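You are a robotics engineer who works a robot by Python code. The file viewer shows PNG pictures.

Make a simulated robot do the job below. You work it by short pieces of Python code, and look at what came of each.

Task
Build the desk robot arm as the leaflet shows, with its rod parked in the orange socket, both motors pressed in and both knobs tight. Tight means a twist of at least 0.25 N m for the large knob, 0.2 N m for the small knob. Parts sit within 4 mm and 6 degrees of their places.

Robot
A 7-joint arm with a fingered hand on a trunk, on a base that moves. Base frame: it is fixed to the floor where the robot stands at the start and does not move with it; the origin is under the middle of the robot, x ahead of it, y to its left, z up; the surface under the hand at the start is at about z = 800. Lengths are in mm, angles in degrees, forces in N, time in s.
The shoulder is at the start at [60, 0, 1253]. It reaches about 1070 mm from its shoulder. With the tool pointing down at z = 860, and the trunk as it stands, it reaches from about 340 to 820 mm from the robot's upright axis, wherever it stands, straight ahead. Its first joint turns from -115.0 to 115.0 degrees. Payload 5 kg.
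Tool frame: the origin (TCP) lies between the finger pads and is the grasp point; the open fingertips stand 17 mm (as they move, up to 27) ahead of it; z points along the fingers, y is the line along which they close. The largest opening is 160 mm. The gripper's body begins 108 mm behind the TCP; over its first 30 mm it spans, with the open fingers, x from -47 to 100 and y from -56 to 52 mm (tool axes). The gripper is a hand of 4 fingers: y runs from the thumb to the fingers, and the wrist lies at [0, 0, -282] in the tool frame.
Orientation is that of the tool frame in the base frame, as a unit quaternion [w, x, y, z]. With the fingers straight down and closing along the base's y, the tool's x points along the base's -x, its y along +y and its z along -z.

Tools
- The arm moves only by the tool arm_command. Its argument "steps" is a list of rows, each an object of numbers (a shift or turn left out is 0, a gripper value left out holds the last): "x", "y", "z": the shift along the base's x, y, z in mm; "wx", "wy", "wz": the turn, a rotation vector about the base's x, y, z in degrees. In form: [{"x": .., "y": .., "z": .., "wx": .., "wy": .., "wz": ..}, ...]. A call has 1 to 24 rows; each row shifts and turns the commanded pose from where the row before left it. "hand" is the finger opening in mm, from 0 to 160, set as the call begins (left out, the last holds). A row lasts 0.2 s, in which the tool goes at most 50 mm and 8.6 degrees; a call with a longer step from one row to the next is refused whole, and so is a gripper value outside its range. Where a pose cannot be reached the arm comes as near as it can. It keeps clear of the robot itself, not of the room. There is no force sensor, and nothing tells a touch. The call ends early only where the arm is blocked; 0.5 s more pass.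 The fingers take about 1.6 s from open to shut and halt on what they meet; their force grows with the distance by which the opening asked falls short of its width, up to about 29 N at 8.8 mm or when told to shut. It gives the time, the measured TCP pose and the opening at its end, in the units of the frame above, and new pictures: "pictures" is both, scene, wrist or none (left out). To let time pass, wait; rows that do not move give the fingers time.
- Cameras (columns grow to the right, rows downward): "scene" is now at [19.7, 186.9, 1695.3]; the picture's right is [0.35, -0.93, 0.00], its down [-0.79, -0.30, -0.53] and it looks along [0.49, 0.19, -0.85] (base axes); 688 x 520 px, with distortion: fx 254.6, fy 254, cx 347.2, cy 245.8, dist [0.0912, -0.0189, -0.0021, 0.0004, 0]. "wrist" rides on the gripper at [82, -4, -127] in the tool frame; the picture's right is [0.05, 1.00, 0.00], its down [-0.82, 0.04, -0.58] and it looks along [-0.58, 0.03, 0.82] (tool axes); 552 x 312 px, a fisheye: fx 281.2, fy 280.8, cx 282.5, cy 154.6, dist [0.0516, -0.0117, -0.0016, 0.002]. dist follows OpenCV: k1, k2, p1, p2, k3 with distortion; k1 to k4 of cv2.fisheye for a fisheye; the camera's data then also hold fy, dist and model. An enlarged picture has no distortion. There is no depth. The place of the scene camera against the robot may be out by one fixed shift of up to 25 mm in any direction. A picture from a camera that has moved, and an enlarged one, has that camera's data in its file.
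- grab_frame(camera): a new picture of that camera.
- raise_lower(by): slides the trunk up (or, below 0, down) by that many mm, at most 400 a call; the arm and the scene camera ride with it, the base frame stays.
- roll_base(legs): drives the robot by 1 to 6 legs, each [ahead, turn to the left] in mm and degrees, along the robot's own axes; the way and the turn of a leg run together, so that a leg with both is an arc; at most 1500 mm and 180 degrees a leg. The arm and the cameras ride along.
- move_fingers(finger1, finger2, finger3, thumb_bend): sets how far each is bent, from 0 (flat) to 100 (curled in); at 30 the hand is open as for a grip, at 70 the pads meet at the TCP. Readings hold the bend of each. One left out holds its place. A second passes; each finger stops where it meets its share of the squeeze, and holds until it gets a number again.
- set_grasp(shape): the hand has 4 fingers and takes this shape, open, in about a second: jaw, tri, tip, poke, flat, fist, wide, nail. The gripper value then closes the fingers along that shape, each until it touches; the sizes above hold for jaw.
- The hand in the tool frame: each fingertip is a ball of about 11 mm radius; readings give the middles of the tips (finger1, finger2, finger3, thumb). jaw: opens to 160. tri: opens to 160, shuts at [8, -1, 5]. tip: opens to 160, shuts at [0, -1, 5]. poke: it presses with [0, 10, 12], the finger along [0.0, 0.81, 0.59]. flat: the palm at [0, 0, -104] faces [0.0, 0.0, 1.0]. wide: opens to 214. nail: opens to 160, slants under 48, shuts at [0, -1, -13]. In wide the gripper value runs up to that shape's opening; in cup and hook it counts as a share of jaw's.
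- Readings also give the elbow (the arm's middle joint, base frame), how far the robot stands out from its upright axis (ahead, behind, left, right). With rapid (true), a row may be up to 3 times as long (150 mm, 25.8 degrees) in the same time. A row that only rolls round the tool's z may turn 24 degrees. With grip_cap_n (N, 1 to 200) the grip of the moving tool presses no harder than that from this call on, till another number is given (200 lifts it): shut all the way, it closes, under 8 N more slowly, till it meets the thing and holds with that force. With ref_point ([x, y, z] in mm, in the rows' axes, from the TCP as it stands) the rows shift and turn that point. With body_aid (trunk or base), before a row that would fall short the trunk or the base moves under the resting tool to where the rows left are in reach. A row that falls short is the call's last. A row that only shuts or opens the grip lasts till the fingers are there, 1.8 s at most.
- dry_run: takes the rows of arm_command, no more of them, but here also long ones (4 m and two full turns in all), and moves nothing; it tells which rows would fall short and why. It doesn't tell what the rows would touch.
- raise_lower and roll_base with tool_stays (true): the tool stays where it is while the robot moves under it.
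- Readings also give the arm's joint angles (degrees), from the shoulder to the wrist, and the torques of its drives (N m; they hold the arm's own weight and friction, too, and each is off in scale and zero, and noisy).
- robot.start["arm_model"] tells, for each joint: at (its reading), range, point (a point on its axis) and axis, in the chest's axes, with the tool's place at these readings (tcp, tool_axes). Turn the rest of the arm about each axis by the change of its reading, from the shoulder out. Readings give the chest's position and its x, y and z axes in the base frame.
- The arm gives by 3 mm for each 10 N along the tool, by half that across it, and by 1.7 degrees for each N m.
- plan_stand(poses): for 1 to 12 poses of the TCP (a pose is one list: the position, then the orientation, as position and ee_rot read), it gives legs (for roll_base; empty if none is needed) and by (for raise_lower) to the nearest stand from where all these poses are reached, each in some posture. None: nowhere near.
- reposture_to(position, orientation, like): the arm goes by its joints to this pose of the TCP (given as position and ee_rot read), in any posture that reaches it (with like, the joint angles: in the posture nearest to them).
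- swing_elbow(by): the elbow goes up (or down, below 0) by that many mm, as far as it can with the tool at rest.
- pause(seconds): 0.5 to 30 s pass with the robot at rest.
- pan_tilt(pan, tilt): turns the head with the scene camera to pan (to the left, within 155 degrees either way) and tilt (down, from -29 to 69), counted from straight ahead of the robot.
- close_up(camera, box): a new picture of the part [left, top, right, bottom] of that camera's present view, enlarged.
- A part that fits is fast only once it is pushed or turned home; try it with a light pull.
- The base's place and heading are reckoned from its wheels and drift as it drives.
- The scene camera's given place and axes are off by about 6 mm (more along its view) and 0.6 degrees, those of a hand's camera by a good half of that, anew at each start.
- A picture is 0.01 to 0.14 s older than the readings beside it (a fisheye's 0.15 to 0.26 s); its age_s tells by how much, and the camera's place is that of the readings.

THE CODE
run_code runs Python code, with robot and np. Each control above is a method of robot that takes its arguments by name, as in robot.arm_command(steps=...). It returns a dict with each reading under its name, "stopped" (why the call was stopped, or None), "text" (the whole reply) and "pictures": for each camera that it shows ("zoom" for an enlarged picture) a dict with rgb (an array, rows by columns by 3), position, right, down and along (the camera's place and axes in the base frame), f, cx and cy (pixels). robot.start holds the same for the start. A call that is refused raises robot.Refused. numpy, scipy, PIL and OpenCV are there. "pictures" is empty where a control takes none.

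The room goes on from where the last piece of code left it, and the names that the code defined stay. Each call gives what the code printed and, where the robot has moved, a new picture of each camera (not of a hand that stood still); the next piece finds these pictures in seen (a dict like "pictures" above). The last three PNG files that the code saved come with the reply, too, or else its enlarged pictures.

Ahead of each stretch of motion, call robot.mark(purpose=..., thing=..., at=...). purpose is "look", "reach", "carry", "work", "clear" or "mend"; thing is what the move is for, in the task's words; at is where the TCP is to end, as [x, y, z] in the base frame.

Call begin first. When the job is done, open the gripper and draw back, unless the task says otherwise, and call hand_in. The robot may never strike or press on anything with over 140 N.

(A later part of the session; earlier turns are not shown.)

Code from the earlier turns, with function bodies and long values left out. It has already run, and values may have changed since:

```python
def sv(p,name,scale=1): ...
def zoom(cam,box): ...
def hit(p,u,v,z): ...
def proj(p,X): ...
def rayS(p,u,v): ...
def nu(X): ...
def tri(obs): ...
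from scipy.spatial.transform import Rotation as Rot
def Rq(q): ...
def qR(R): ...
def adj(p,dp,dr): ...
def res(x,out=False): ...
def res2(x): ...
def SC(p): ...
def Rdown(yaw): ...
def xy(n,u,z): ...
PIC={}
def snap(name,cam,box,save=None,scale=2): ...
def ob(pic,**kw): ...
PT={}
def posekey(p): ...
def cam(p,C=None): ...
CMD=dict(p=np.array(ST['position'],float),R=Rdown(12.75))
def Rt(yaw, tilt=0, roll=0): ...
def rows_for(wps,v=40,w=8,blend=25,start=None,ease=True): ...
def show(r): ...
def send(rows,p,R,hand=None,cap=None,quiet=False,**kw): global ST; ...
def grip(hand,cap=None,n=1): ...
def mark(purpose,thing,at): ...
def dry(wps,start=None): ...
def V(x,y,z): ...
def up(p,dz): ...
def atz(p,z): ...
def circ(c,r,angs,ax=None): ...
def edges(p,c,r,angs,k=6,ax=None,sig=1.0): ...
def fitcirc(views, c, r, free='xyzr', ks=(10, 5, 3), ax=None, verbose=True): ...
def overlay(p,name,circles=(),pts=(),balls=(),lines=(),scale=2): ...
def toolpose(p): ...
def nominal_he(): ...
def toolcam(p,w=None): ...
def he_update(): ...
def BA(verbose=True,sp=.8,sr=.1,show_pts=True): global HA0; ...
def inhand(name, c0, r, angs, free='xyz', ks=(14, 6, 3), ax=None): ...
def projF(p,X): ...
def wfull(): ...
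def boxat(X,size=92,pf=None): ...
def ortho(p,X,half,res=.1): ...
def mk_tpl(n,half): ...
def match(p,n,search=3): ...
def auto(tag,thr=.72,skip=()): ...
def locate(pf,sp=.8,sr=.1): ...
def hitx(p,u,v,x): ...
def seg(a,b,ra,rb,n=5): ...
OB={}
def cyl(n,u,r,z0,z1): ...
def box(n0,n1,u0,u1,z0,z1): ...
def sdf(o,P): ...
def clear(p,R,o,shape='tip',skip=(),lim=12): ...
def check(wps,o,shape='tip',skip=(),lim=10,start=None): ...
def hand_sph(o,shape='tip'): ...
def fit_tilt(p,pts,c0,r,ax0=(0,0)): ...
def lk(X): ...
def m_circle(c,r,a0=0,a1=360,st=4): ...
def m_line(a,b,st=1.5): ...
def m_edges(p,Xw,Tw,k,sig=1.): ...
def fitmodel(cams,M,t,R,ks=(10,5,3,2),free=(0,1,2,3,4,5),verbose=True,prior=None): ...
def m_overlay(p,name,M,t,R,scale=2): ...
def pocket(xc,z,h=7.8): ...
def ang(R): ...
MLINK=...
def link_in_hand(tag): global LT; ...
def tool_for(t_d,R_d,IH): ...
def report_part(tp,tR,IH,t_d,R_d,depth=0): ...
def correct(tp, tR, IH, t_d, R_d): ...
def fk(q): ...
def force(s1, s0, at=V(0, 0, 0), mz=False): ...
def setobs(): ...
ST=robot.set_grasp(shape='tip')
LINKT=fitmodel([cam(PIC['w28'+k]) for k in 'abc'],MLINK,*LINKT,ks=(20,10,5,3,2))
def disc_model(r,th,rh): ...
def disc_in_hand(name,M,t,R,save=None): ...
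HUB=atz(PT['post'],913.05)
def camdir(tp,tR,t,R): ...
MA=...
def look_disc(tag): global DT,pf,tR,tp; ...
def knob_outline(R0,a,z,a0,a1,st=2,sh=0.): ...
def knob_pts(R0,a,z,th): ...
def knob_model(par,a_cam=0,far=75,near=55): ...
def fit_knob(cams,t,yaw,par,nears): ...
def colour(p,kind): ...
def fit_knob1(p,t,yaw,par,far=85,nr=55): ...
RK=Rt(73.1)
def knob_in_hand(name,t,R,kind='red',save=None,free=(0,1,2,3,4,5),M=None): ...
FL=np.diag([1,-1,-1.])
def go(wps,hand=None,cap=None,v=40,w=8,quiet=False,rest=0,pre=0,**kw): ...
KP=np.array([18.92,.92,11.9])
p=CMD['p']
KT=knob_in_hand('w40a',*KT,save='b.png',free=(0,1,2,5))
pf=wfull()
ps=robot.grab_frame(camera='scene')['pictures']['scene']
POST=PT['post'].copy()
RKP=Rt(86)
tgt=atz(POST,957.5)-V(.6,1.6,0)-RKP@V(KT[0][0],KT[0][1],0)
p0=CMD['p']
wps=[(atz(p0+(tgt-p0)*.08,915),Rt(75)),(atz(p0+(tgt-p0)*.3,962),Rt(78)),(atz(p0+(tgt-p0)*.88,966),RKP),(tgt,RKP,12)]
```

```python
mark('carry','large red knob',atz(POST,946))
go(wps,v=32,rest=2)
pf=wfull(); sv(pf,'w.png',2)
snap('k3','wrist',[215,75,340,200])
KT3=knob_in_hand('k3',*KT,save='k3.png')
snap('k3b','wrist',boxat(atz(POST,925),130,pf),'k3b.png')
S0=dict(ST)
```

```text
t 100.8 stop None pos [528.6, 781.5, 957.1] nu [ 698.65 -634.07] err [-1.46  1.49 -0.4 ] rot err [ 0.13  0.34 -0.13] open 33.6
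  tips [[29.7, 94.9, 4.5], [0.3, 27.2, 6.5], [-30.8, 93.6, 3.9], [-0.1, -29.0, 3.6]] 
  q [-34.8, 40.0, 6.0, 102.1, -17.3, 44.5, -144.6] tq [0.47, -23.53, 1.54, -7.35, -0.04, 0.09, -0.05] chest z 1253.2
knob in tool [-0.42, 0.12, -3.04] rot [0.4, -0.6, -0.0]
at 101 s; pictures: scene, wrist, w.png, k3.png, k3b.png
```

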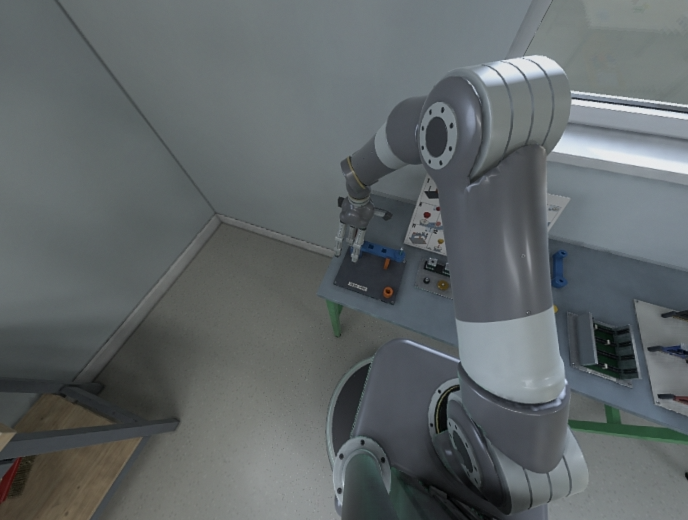

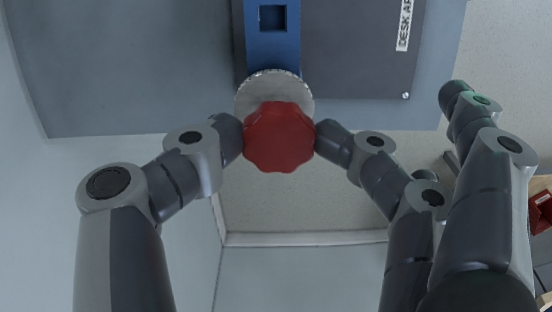

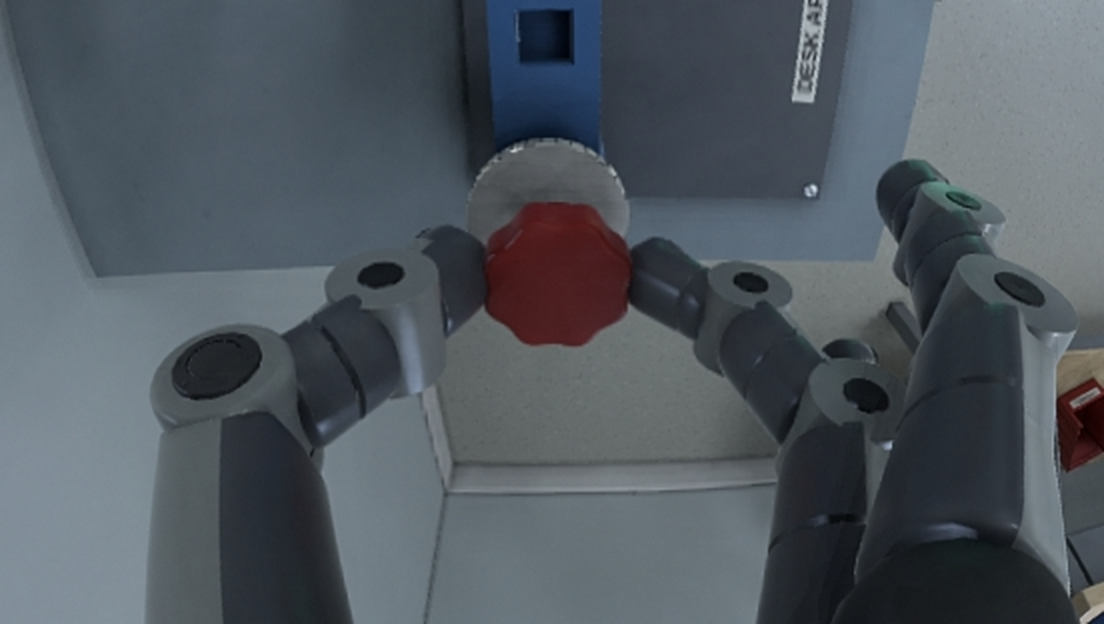

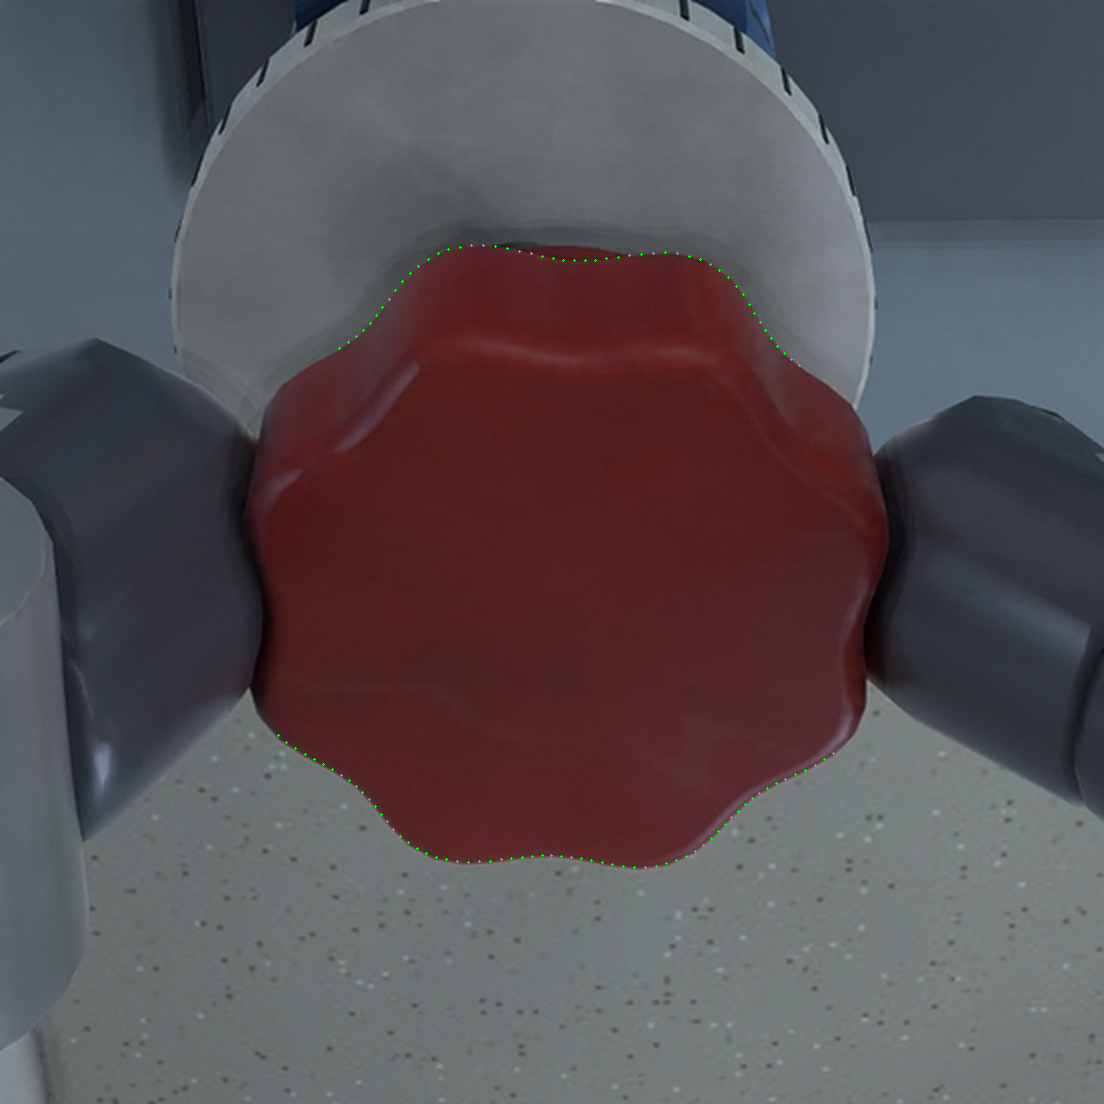

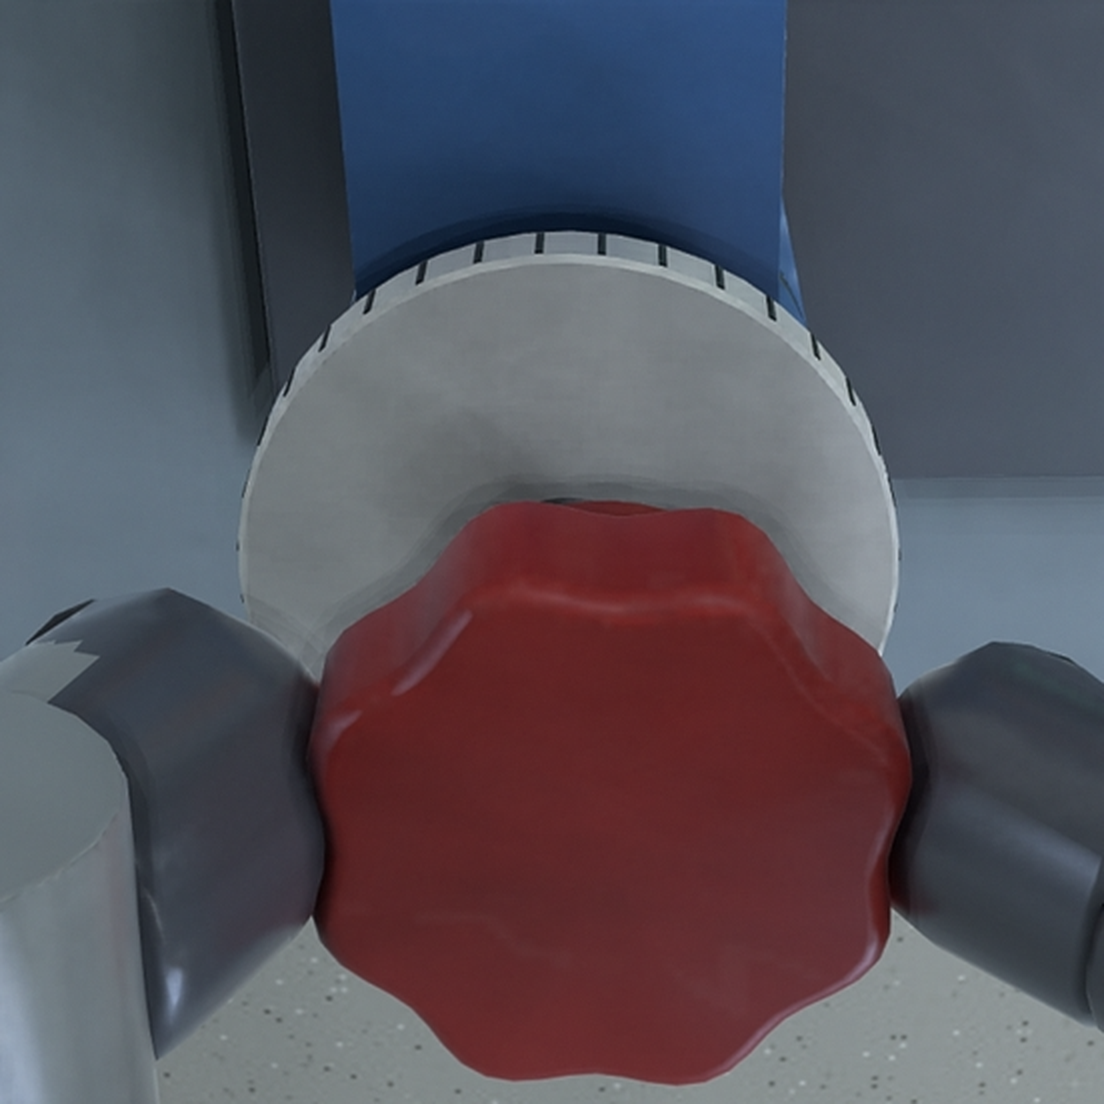

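```python
snap('k3c','wrist',[228,0,318,90])
print(np.degrees(Rot.from_matrix(LINKT[1]).as_rotvec()), LINKT[0], HUB, MLINK.shape, MA.shape)
Mp=np.vstack(pocket(-54.8,-10.05,8.8)+[m_line((-62,17,-10.3),(-30,17,-10.3)),m_line((-62,-17,-10.3),(-30,-17,-10.3))])
Md=np.vstack([m_circle((0,0,.6),26,130,231,2),m_circle((0,0,5.4),26,80,101,2),m_circle((0,0,5.4),26,259,281,2)])
c1=cam(PIC['k3b']); c2=cam(PIC['k3c'])
tD,RD=fitmodel([c1],Md,HUB,LINKT[1],ks=(25,12,5,3),free=(0,1,2))
tD2,_=fitmodel([c1],Md,atz(tD,913.05),LINKT[1],ks=(12,5,3),free=(0,1))
m_overlay(c1,'a.png',Md,tD,RD)
tP,RP=fitmodel([c2],Mp,tD,LINKT[1],ks=(10,5,3),free=(0,1,2,5))
m_overlay(c2,'b.png',Mp,tP,RP)
tp,tR=toolpose(PIC['k3b'])
for t_ in (tD,tD2,tP): print('hub in tool',(tR.T@(t_-tp)).round(2).tolist())
print(tp,np.degrees(Rot.from_matrix(tR@CMD['R'].T).as_rotvec()).round(2))
```

```text
[ -0.3   0.  103.2] [530.  781.3 913. ] [530.5 781.9 913. ] (270, 6) (153, 6)
fit med 0.12 n 71 t [529.3, 784.87, 913.35] rot [-0.26, 0.03, 103.23]
fit med 0.13 n 71 t [529.28, 784.96, 913.05] rot [-0.26, 0.03, 103.23]
fit med 0.15 n 77 t [529.09, 784.95, 913.59] rot [-0.25, 0.03, 103.05]
hub in tool [-2.05, -3.16, 44.8]
hub in tool [-2.14, -3.16, 45.1]
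hub in tool [-2.16, -2.97, 44.56]
[526.8 782.2 958.2] [ 0.1  0.3 -0.1]
at 101 s; pictures: a.png, b.png
```

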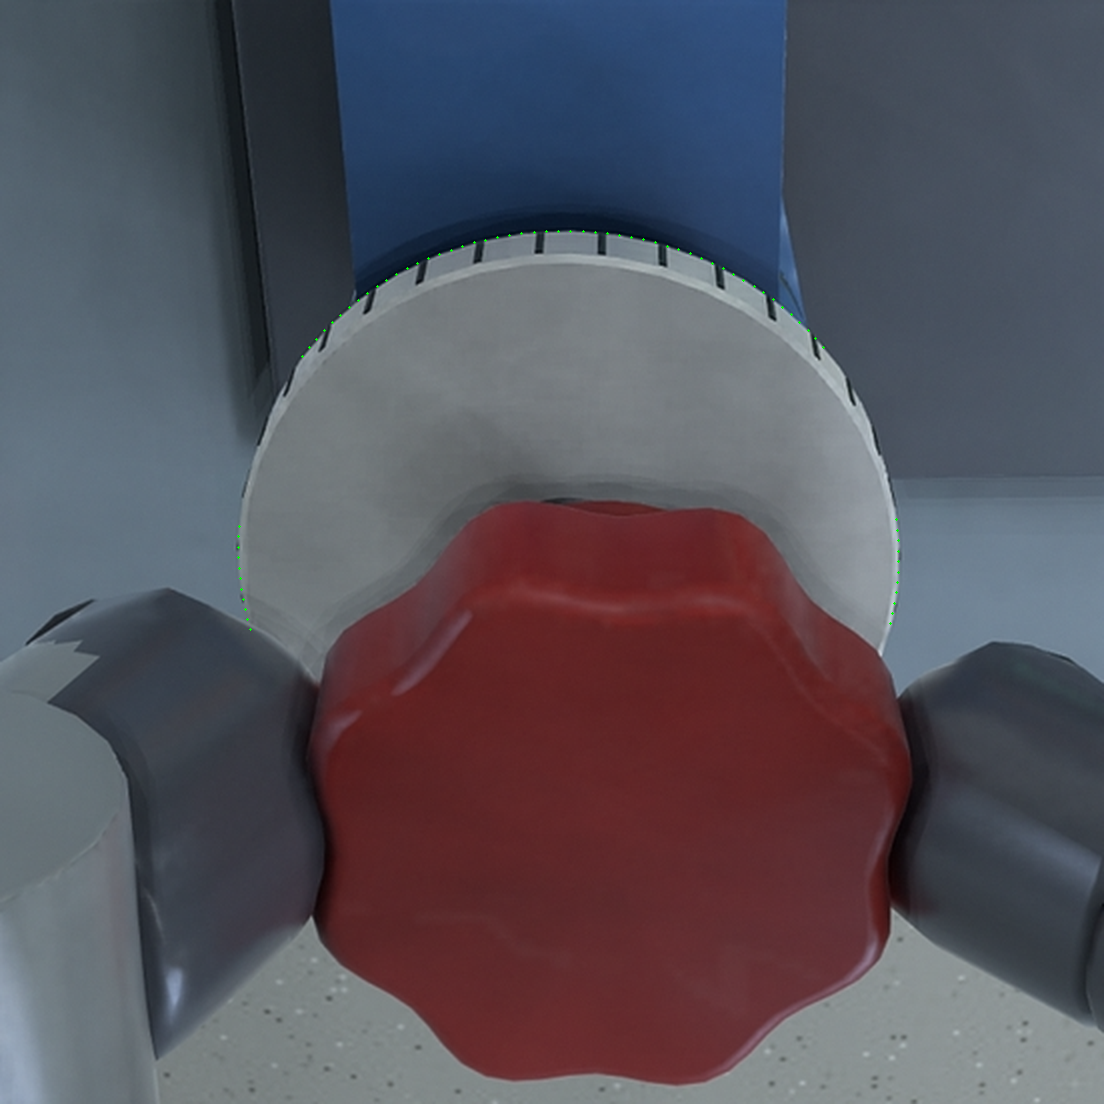

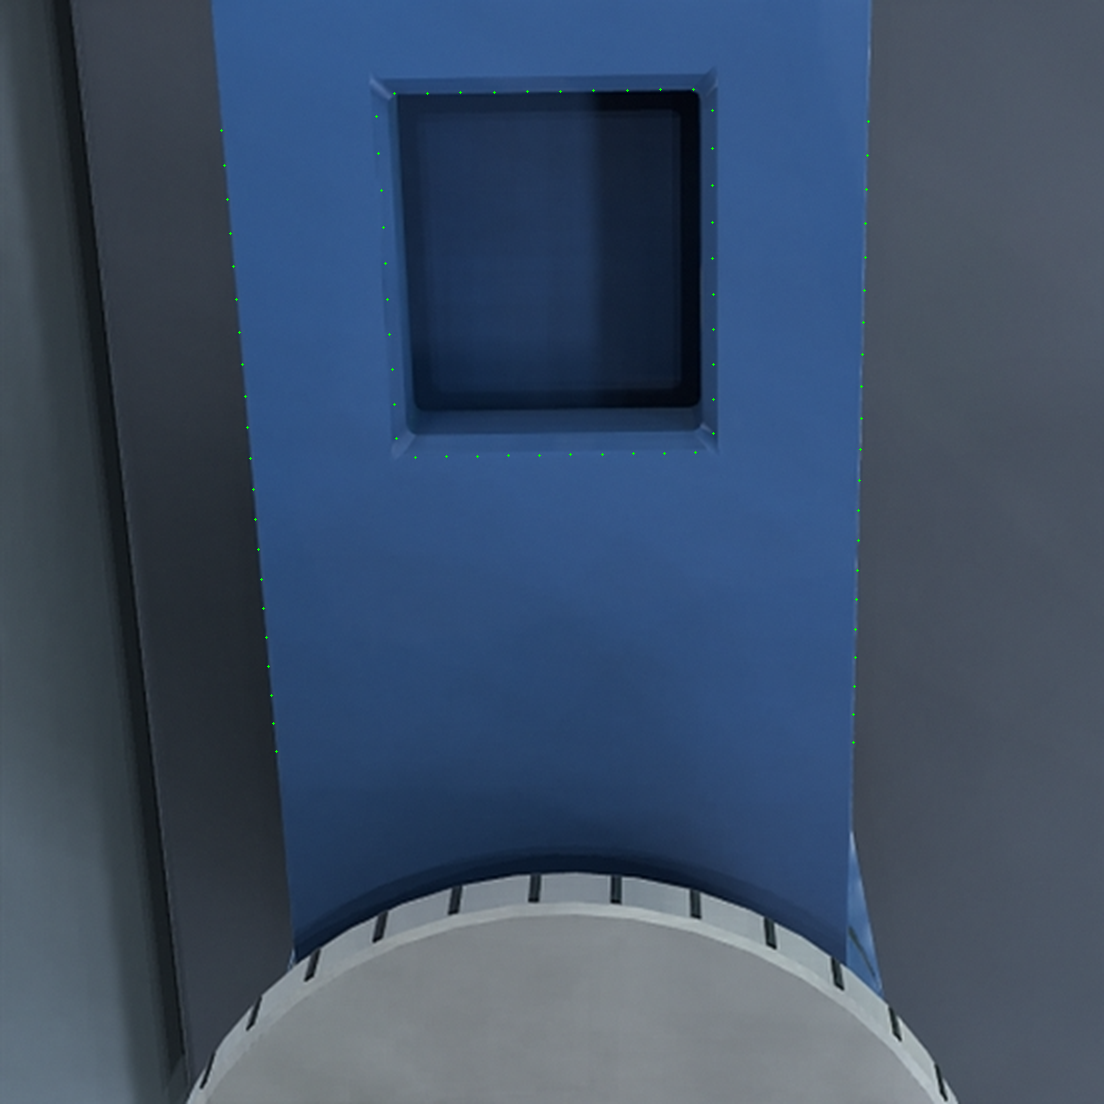

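```python
def post_in_tool(tag,guess=None,save=None):
    pf=wfull(); tp,tR=toolpose(pf); g=HUB if guess is None else tp+tR@guess
    snap(tag,'wrist',boxat(g+V(0,0,10),130,pf)); c=cam(PIC[tag]); 
    a=np.degrees(np.arctan2(tR[1,0],tR[0,0])); Rz=Rot.from_euler('z',a+180,degrees=True).as_matrix()
    t,R=fitmodel([c],Md,g,Rz,ks=(25,12,5,3),free=(0,1,2))
    if save: m_overlay(c,save,Md,t,R)
    h=tR.T@(t-tp); print('hub in tool',h.round(2).tolist(),'tool z over hub',round(tp[2]-t[2],2),'tilt',np.degrees(Rot.from_matrix(tR@CMD['R'].T).as_rotvec()).round(2).tolist()); return tp,tR,t
hubseen=(tD+tP)/2
kb=tp+tR@V(-.42,.12,19.5)
d=atz(hubseen-kb,0); print(d)
RKP2=Rt(106)
p=CMD['p']+d+V(0,0,-7.5)+(RKP-RKP2)@V(-.42,.12,0)
go([(p,RKP2)],v=3,w=7,rest=2)
tp,tR,hs=post_in_tool('k4b',guess=V(-.4,.1,37.3),save='a.png')
snap('k4','wrist',[215,75,340,200]); KT4=knob_in_hand('k4',*KT3)
kb=tp+tR@V(KT4[0][0],KT4[0][1],19.5); print('hub - knob',(hs-kb).round(2).tolist())
```

```text
[2.7 2.2 0. ]
t 102.0 stop None pos [531.4, 784.1, 948.1] nu [ 701.99 -635.94] err [-1.51  1.75 -1.9 ] rot err [-0.06 -0.1  -0.21] open 33.6
  tips [[29.7, 94.9, 4.5], [0.3, 27.2, 6.5], [-30.8, 93.6, 3.9], [-0.1, -29.0, 3.6]] 
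  q [-31.2, 41.6, 10.8, 101.4, -23.2, 44.2, -159.7] tq [-0.09, -23.91, 2.01, -7.34, -0.04, 0.08, -0.03] chest z 1254.0
fit med 0.36 n 69 t [530.66, 783.92, 911.34] rot [0.0, 0.0, 119.53]
hub in tool [-0.75, 1.43, 37.54] tool z over hub 37.55 tilt [0.07, -0.13, -0.17]
knob in tool [-0.35, 0.1, -3.12] rot [0.2, -0.9, -0.1]
hub - knob [-1.31, -0.29, -18.05]
at 102 s; pictures: scene, wrist, a.png
```

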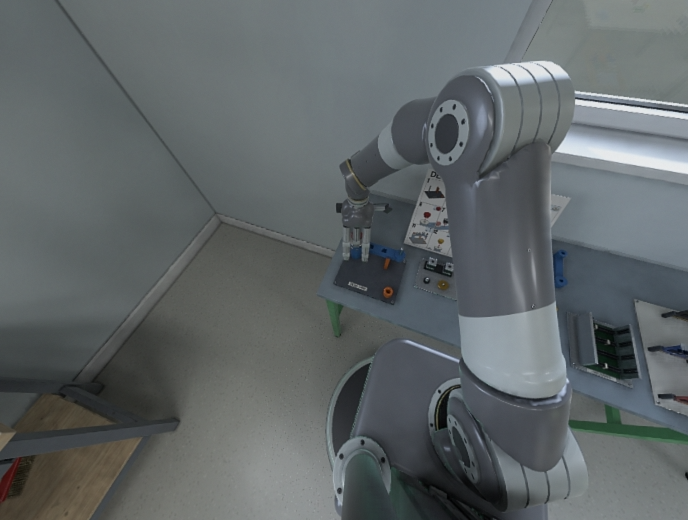

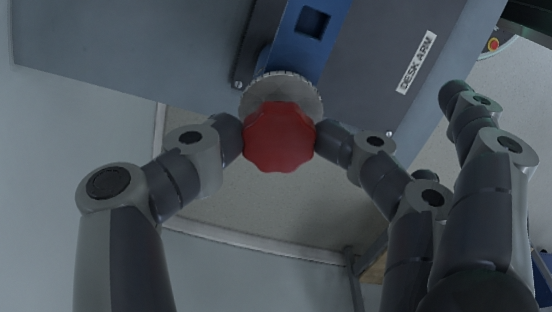

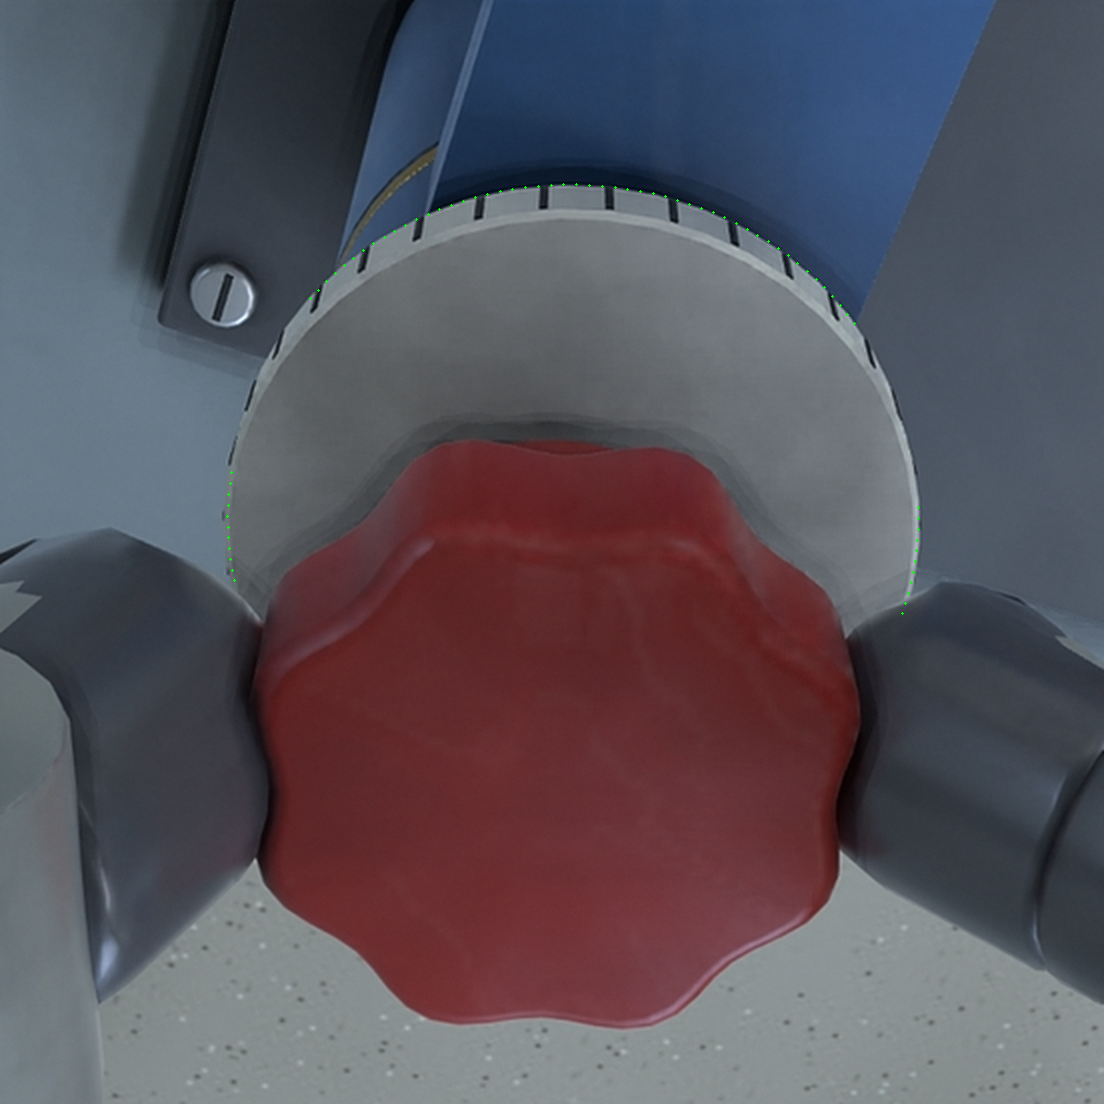

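```python
S1=dict(ST)
go([(CMD['p']+V(-1.1,-.3,-2),RKP2),(CMD['p']+V(-1.1,-.3,-5.5),RKP2)],v=2,rest=2)
print(force(ST,S1)[0].round(1))
tp,tR,hs=post_in_tool('k5b',guess=V(-.4,.1,32),save='a.png')
snap('k5','wrist',[215,75,340,200]); KT5=knob_in_hand('k5',*KT4)
kb=tp+tR@V(KT5[0][0],KT5[0][1],KT5[0][2]+22.6); print('hub - knob',(hs-kb).round(2).tolist())
```

```text
t 103.0 stop None pos [530.6, 782.9, 944.6] nu [ 700.92 -634.96] err [-1.21  0.85  0.1 ] rot err [ 0.06  0.1  -0.21] open 33.6
  tips [[29.7, 94.9, 4.5], [0.3, 27.2, 6.5], [-30.8, 93.6, 3.9], [0.5, -27.2, 4.1]] 
  q [-31.1, 42.1, 10.8, 101.3, -23.1, 43.9, -159.6] tq [1.5, -24.29, 1.45, -8.28, -0.37, -0.58, -0.04] chest z 1254.0
[-2.6 -1.1  1.2]
fit med 0.12 n 59 t [531.04, 783.01, 914.1] rot [0.0, 0.0, 119.45]
hub in tool [-0.23, -0.05, 31.9] tool z over hub 31.9 tilt [-0.13, 0.07, -0.25]
knob in tool [-0.33, 0.14, -3.36] rot [-0.9, -0.5, -0.1]
hub - knob [0.2, -0.02, -12.66]
at 103 s; pictures: scene, wrist, a.png
```

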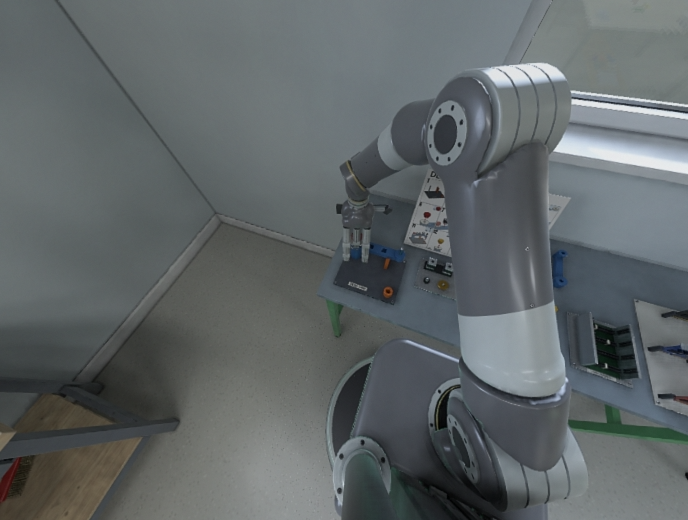

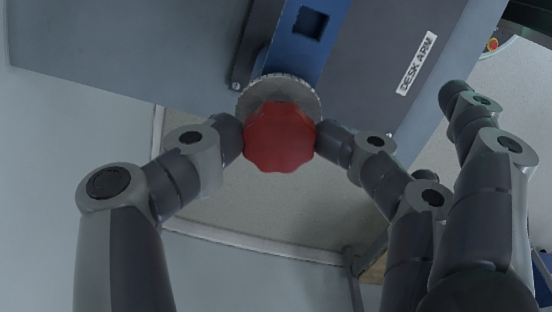

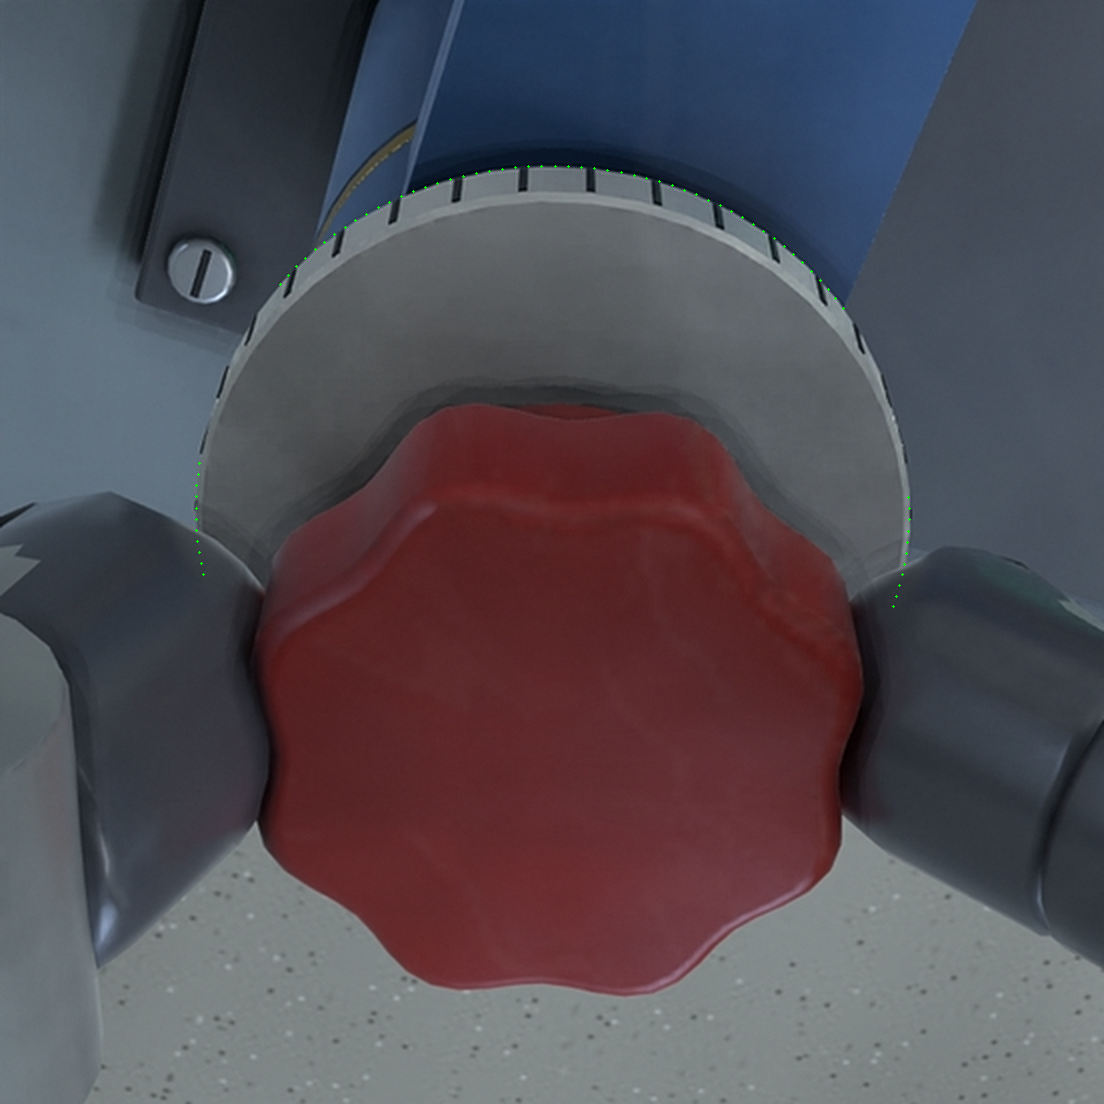

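```python
S2=dict(ST)
go([(CMD['p']+V(0,0,-3),RKP2)],v=1.5,rest=2)
print(force(ST,S1)[0].round(1),force(ST,S2)[0].round(1))
def kstate(tag,g,KTp,h=22.6,save=None):
    tp,tR,hs=post_in_tool(tag+'b',guess=V(-.3,.1,g),save=save)
    snap(tag,'wrist',[215,75,340,200]); K=knob_in_hand(tag,*KTp)
    kb=tp+tR@V(K[0][0],K[0][1],K[0][2]+h); print('hub - knob',(hs-kb).round(2).tolist()); return K
KT6=kstate('k6',29.5,KT5,save='a.png')
```

```text
t 103.9 stop None pos [531.4, 783.4, 944.8] nu [ 701.82 -635.26] err [-0.41  1.35  3.3 ] rot err [ 0.06  0.1  -0.21] open 33.7
  tips [[29.7, 94.9, 4.5], [1.0, 28.2, 5.7], [-30.8, 93.6, 3.9], [0.5, -27.2, 4.1]] 
  q [-31.0, 42.2, 10.8, 101.3, -23.2, 43.8, -159.6] tq [1.82, -22.04, 0.83, -7.18, -0.56, -0.75, -0.05] chest z 1252.7
[-3.6 -1.1  6.1] [-0.9  0.   4.8]
fit med 0.15 n 58 t [530.55, 783.97, 912.3] rot [0.0, 0.0, 119.49]
hub in tool [-0.17, 0.08, 31.25] tool z over hub 31.25 tilt [0.09, 0.05, -0.21]
knob in tool [-0.37, 0.25, -3.84] rot [-0.9, -0.5, -0.1]
hub - knob [0.24, -0.06, -12.48]
at 104 s; pictures: scene, wrist, a.png
```

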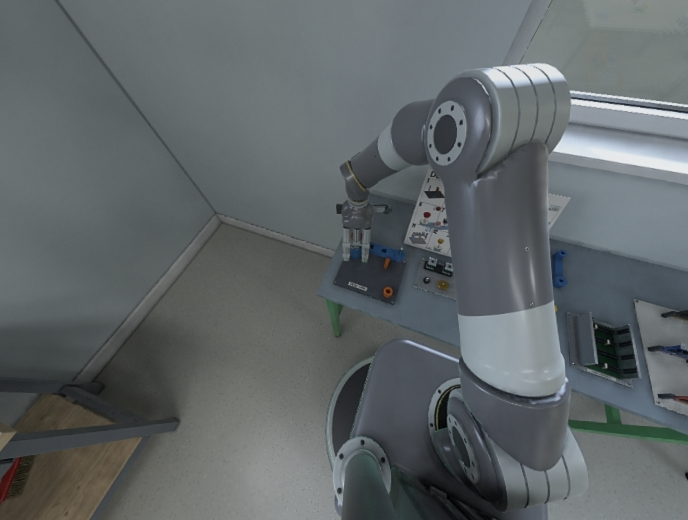

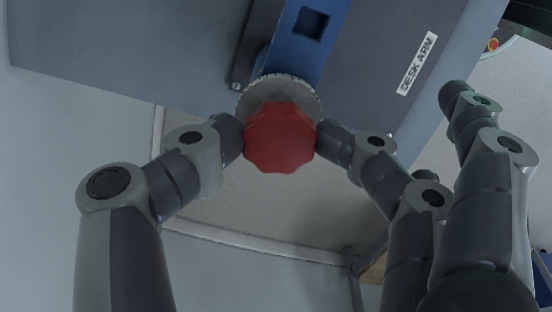

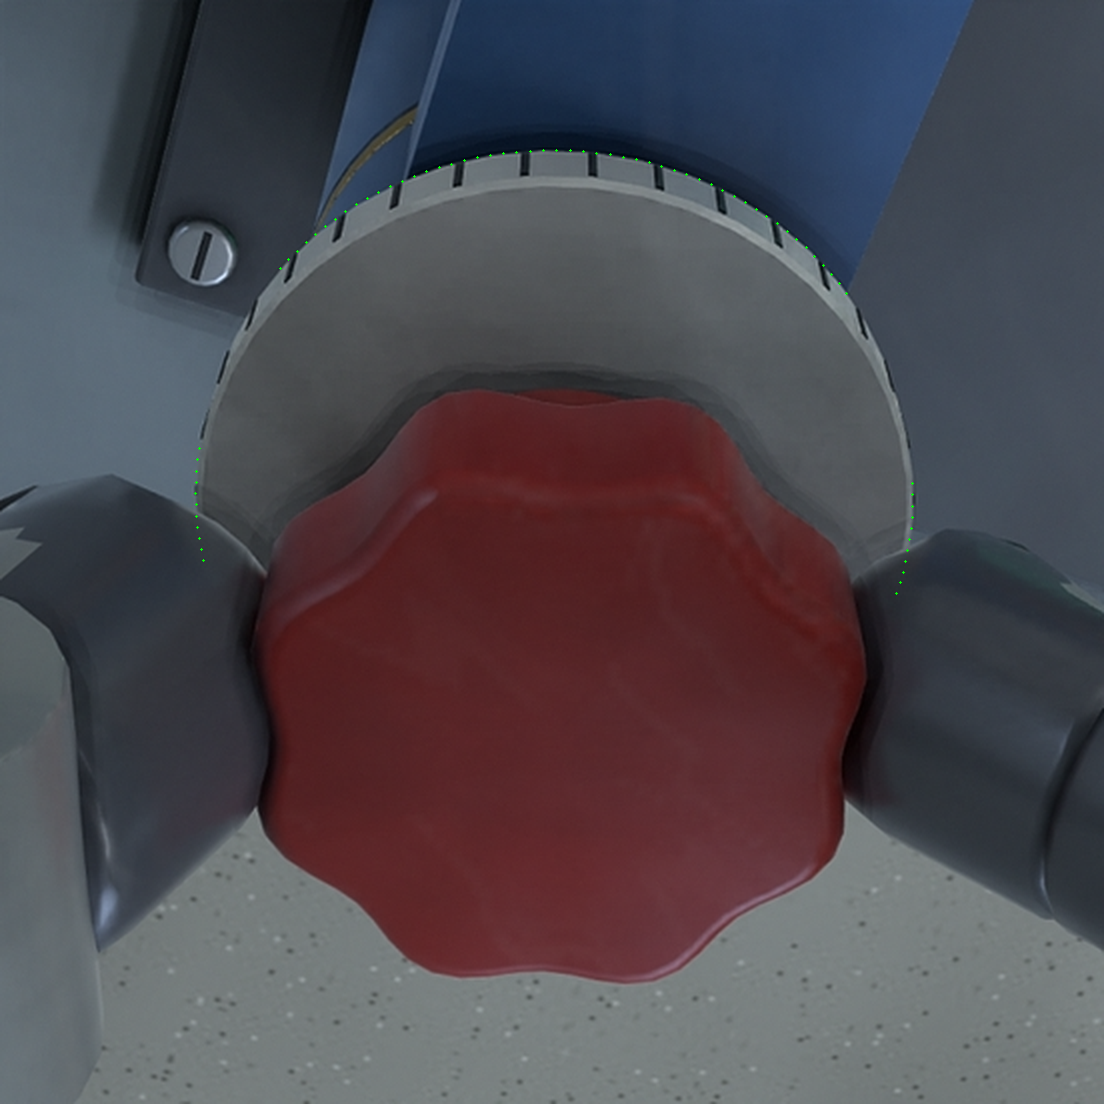

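```python
mark('work','large red knob',atz(POST,938.5))
YAW=106.
def turn(deg,d=V(0,0,0),step=20,hand=None,cap=None,rest=0,quiet=False,pre=0):
    # roll about the vertical; deg<0 is clockwise from above
    global YAW
    n=int(np.ceil(abs(deg)/step-1e-6)); d=np.array(d,float)
    rows=[dict(x=d[0]/n,y=d[1]/n,z=d[2]/n,wz=deg/n) for i in range(n)]
    YAW+=deg
    try:
        return send([dict(x=0.)]*pre+rows+[dict(x=0.)]*rest,CMD['p']+d,Rt(YAW),hand,cap,quiet)
    except robot.Refused as e:
        YAW-=deg; print('refused',e); return None
r=turn(-135,V(-.5,-.15,-.5),step=17,rest=1)
if r:
    print(force(ST,S1,mz=True)[0].round(2))
    KT7=kstate('k7',30.5,KT6,save='a.png')
```

```text
t 106.0 stop None pos [530.3, 782.6, 944.7] nu [ 700.56 -634.74] err [-1.01  0.7   3.7 ] rot err [ 0.11 -0.02 -0.21] open 35.1
  tips [[29.7, 94.9, 4.5], [0.0, 27.0, 6.3], [-30.8, 93.6, 3.9], [0.2, -28.5, 3.7]] 
  q [-56.6, 44.0, -22.0, 101.5, 12.4, 45.6, -52.5] tq [-0.11, -22.06, -2.68, -7.45, 0.09, -0.83, 0.09] chest z 1253.4
[-5.   0.4  3.2  0.2]
fit med 0.12 n 68 t [531.29, 782.42, 913.76] rot [0.0, 0.0, -15.54]
hub in tool [-0.43, -0.75, 30.66] tool z over hub 30.66 tilt [0.1, -0.11, -0.24]
knob in tool [-0.28, -0.71, -3.81] rot [-0.0, -0.9, -0.4]
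hub - knob [0.16, -0.06, -11.88]
at 106 s; pictures: scene, wrist, a.png
```

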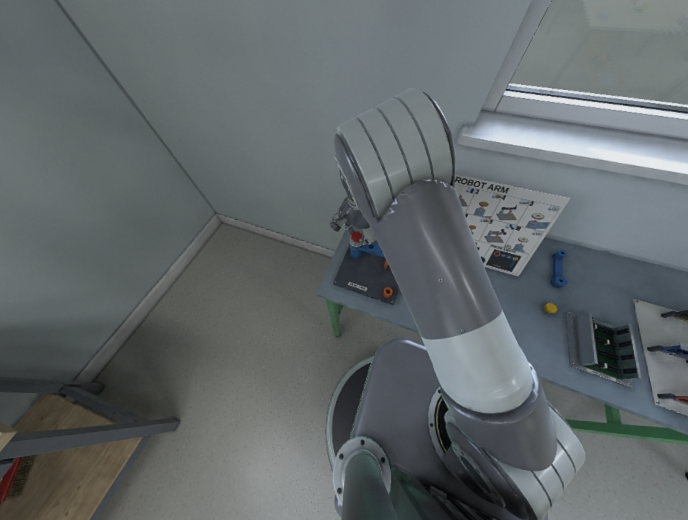

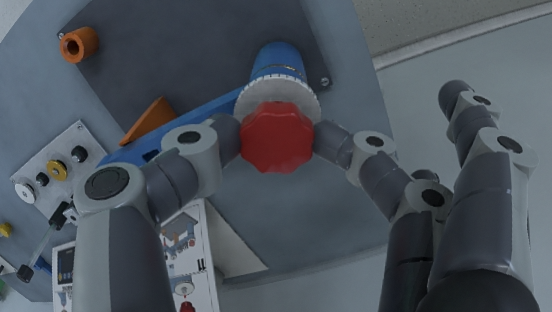

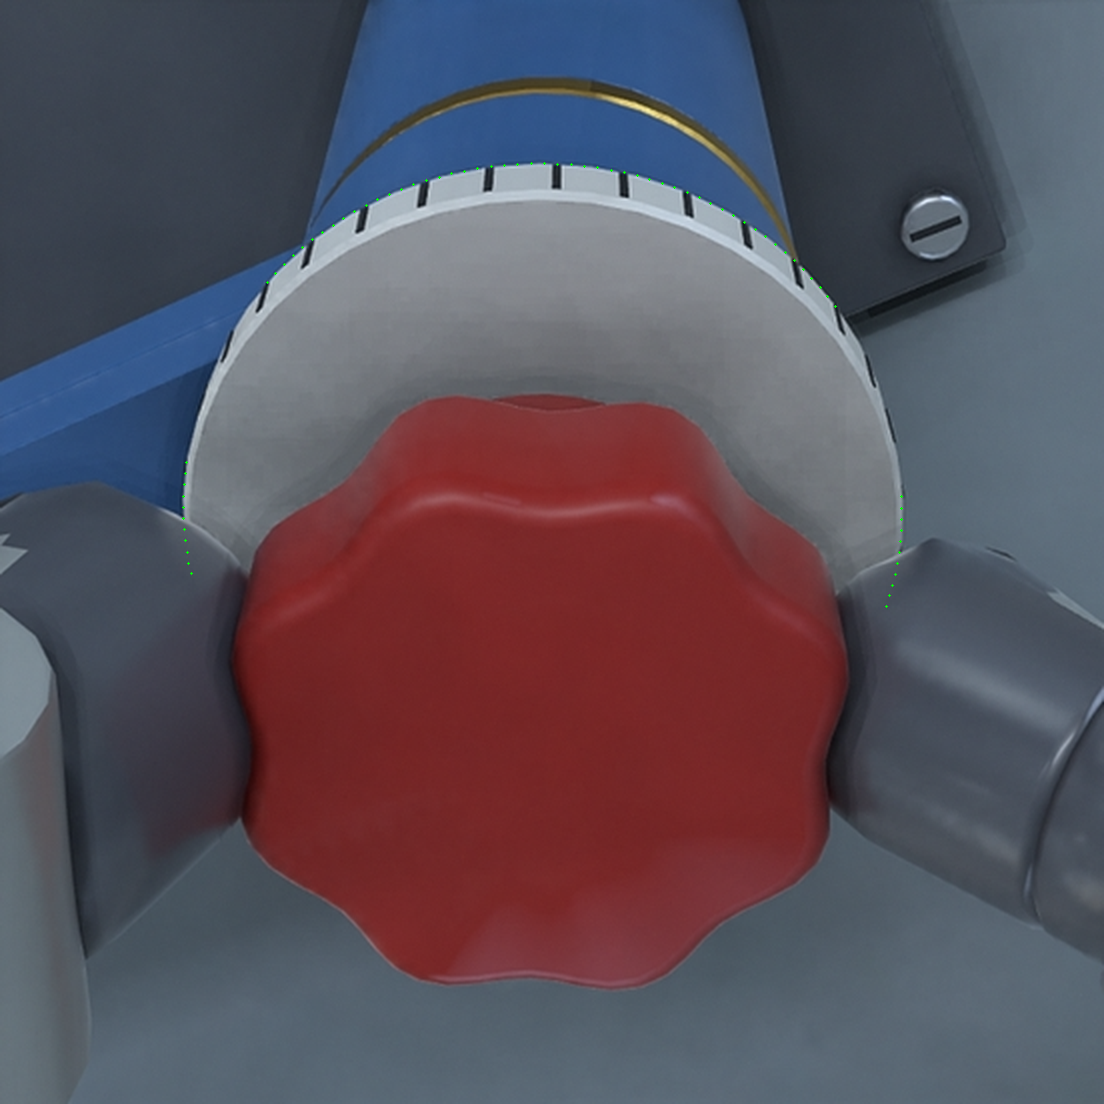

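```python
print(ST["joints allow a turn about the tool's z of"])
print(robot.dry_run(steps=[dict(wz=-22.5)]*12)['text'])
r=turn(-225,V(-.3,-.5,-.7),step=22.5,rest=1)
if r:
    print(ST["joints allow a turn about the tool's z of"])
    KT8=kstate('k8',30,KT7,save='a.png')
```

```text
[280.0, -170.0]
every row is in reach
fingertips at the last pose, as now bent (base frame): [[431.0, 780.0, 936.0], [505.0, 790.0, 934.0], [448.0, 837.0, 936.0], [559.0, 775.0, 936.0]]
t 108.4 stop None pos [529.2, 782.9, 941.1] nu [ 699.56 -635.29] err [-1.81  1.5   0.8 ] rot err [ 0.04 -0.16 -0.37] open 35.1
  tips [[29.7, 94.9, 4.5], [0.0, 27.0, 6.3], [-30.8, 93.6, 3.9], [0.2, -28.5, 3.7]] 
  q [-87.3, 72.5, -71.3, 101.6, 52.3, 81.5, 131.2] tq [2.39, -18.94, -8.63, -2.6, -0.35, -0.48, 0.06] chest z 1252.5
[60.0, -360.0]
fit med 0.13 n 60 t [528.9, 783.16, 913.92] rot [0.0, 0.0, 119.5]
hub in tool [-0.29, -0.6, 29.55] tool z over hub 29.55 tilt [0.04, -0.1, -0.2]
knob in tool [-0.35, -0.49, -4.3] rot [-0.9, -0.6, -1.2]
hub - knob [0.14, 0.01, -11.25]
at 108 s; pictures: scene, wrist, a.png
```

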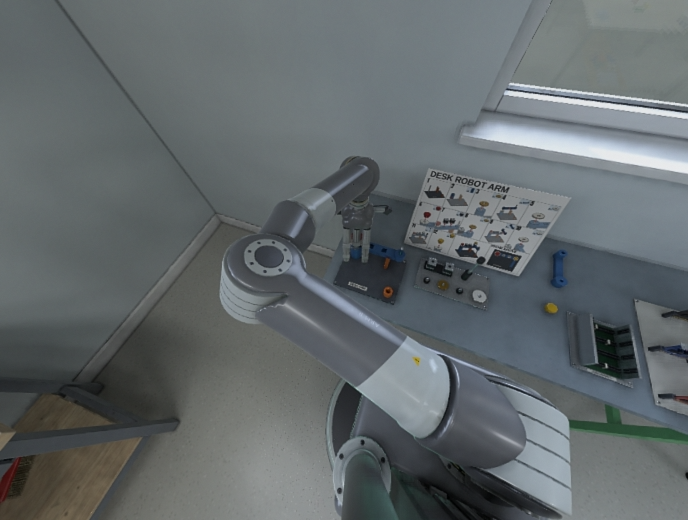

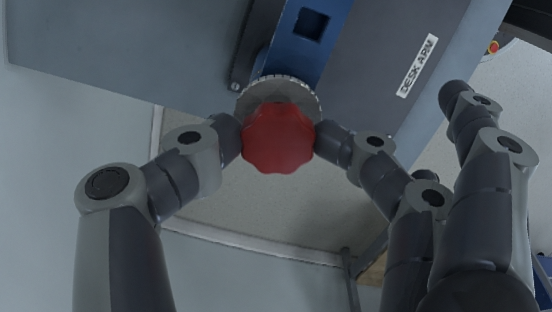

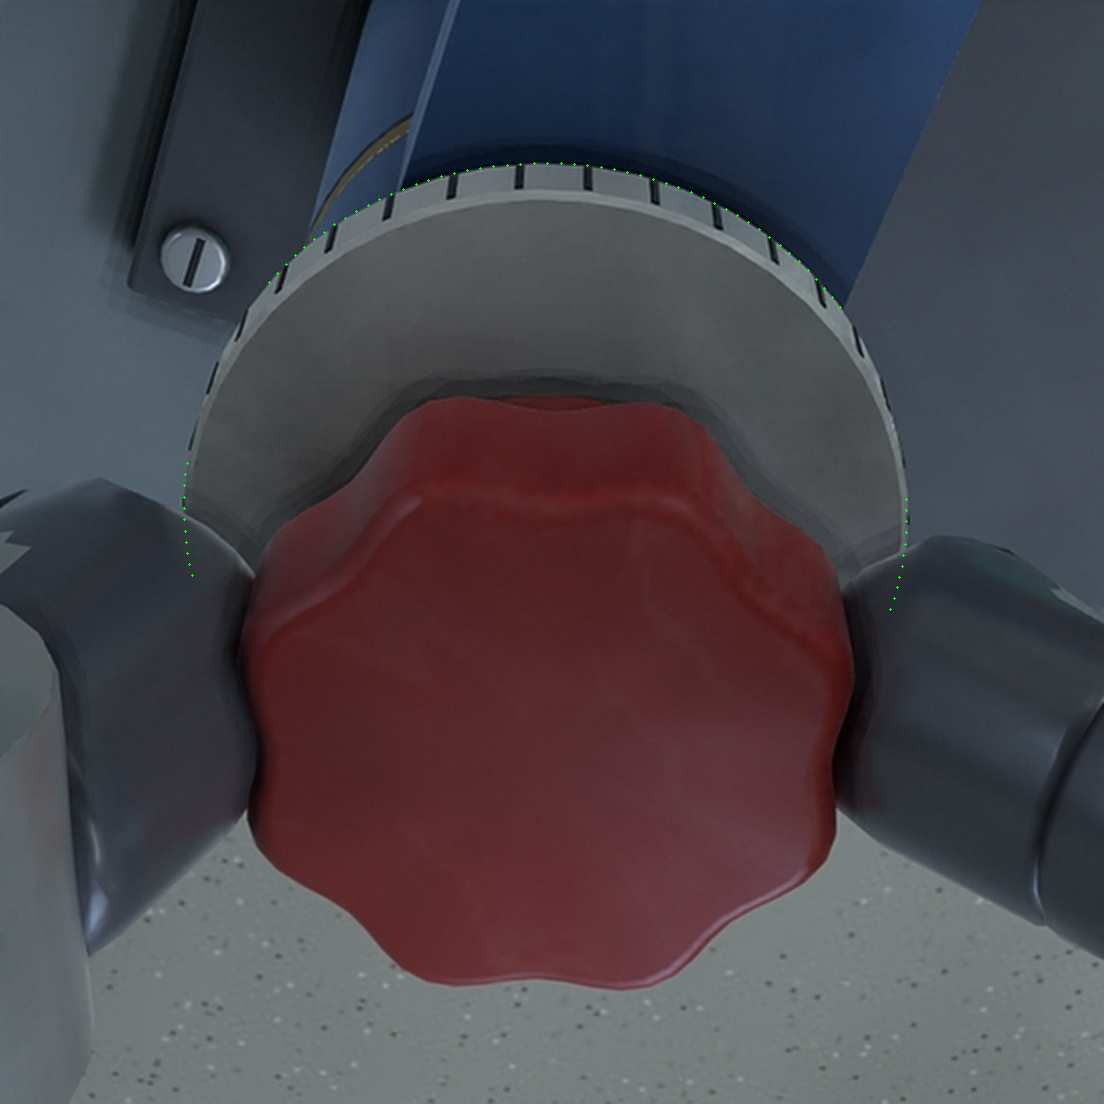

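```python
print('elbow',ST['elbow'],ST['stands out'])
KXY=V(531.35,781.65,0)
def rewind(deg,z,hand=52,xy_=None):
    global YAW
    xy_=KXY if xy_ is None else xy_
    d=atz(xy_,z)-CMD['p']; n=int(np.ceil(abs(deg)/23.))
    rows=[dict(x=0.)]+[dict(x=d[0]/n,y=d[1]/n,z=d[2]/n,wz=deg/n) for i in range(n)]+[dict(x=0.)]
    YAW+=deg; return send(rows,CMD['p']+d,Rt(YAW),hand)
rewind(360,944.0)
print('elbow',ST['elbow'],ST["joints allow a turn about the tool's z of"])
KT9=kstate('k9',31.3,(V(-.3,0,-2.6),KT8[1]),save='a.png')
```

```text
elbow [163.4, 721.0, 1355.5] [570.0, 302.0, 451.0, 345.0]
t 113.4 stop None pos [531.7, 782.9, 942.0] nu [ 701.99 -634.7 ] err [ 0.35  1.25 -2.  ] rot err [ 0.2  -0.12 -0.11] open 53.6
  tips [[29.5, 125.2, -15.0], [0.1, 36.7, 6.0], [-30.2, 124.1, -13.8], [0.6, -39.3, 4.0]] 
  q [-30.6, 42.2, 11.4, 101.7, -23.7, 43.0, -158.9] tq [0.11, -24.48, 2.43, -7.14, 0.0, 0.05, 0.03] chest z 1253.1
elbow [394.3, 545.2, 1514.4] [360.0, -30.0]
fit med 0.17 n 72 t [531.2, 782.47, 914.98] rot [0.0, 0.0, 119.75]
hub in tool [-0.34, 0.25, 28.87] tool z over hub 28.87 tilt [0.22, -0.01, 0.05]
knob in tool [-0.63, 0.27, -4.78] rot [-1.1, -0.1, -1.2]
hub - knob [0.17, -0.2, -11.05]
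at 113 s; pictures: scene, wrist, a.png
```

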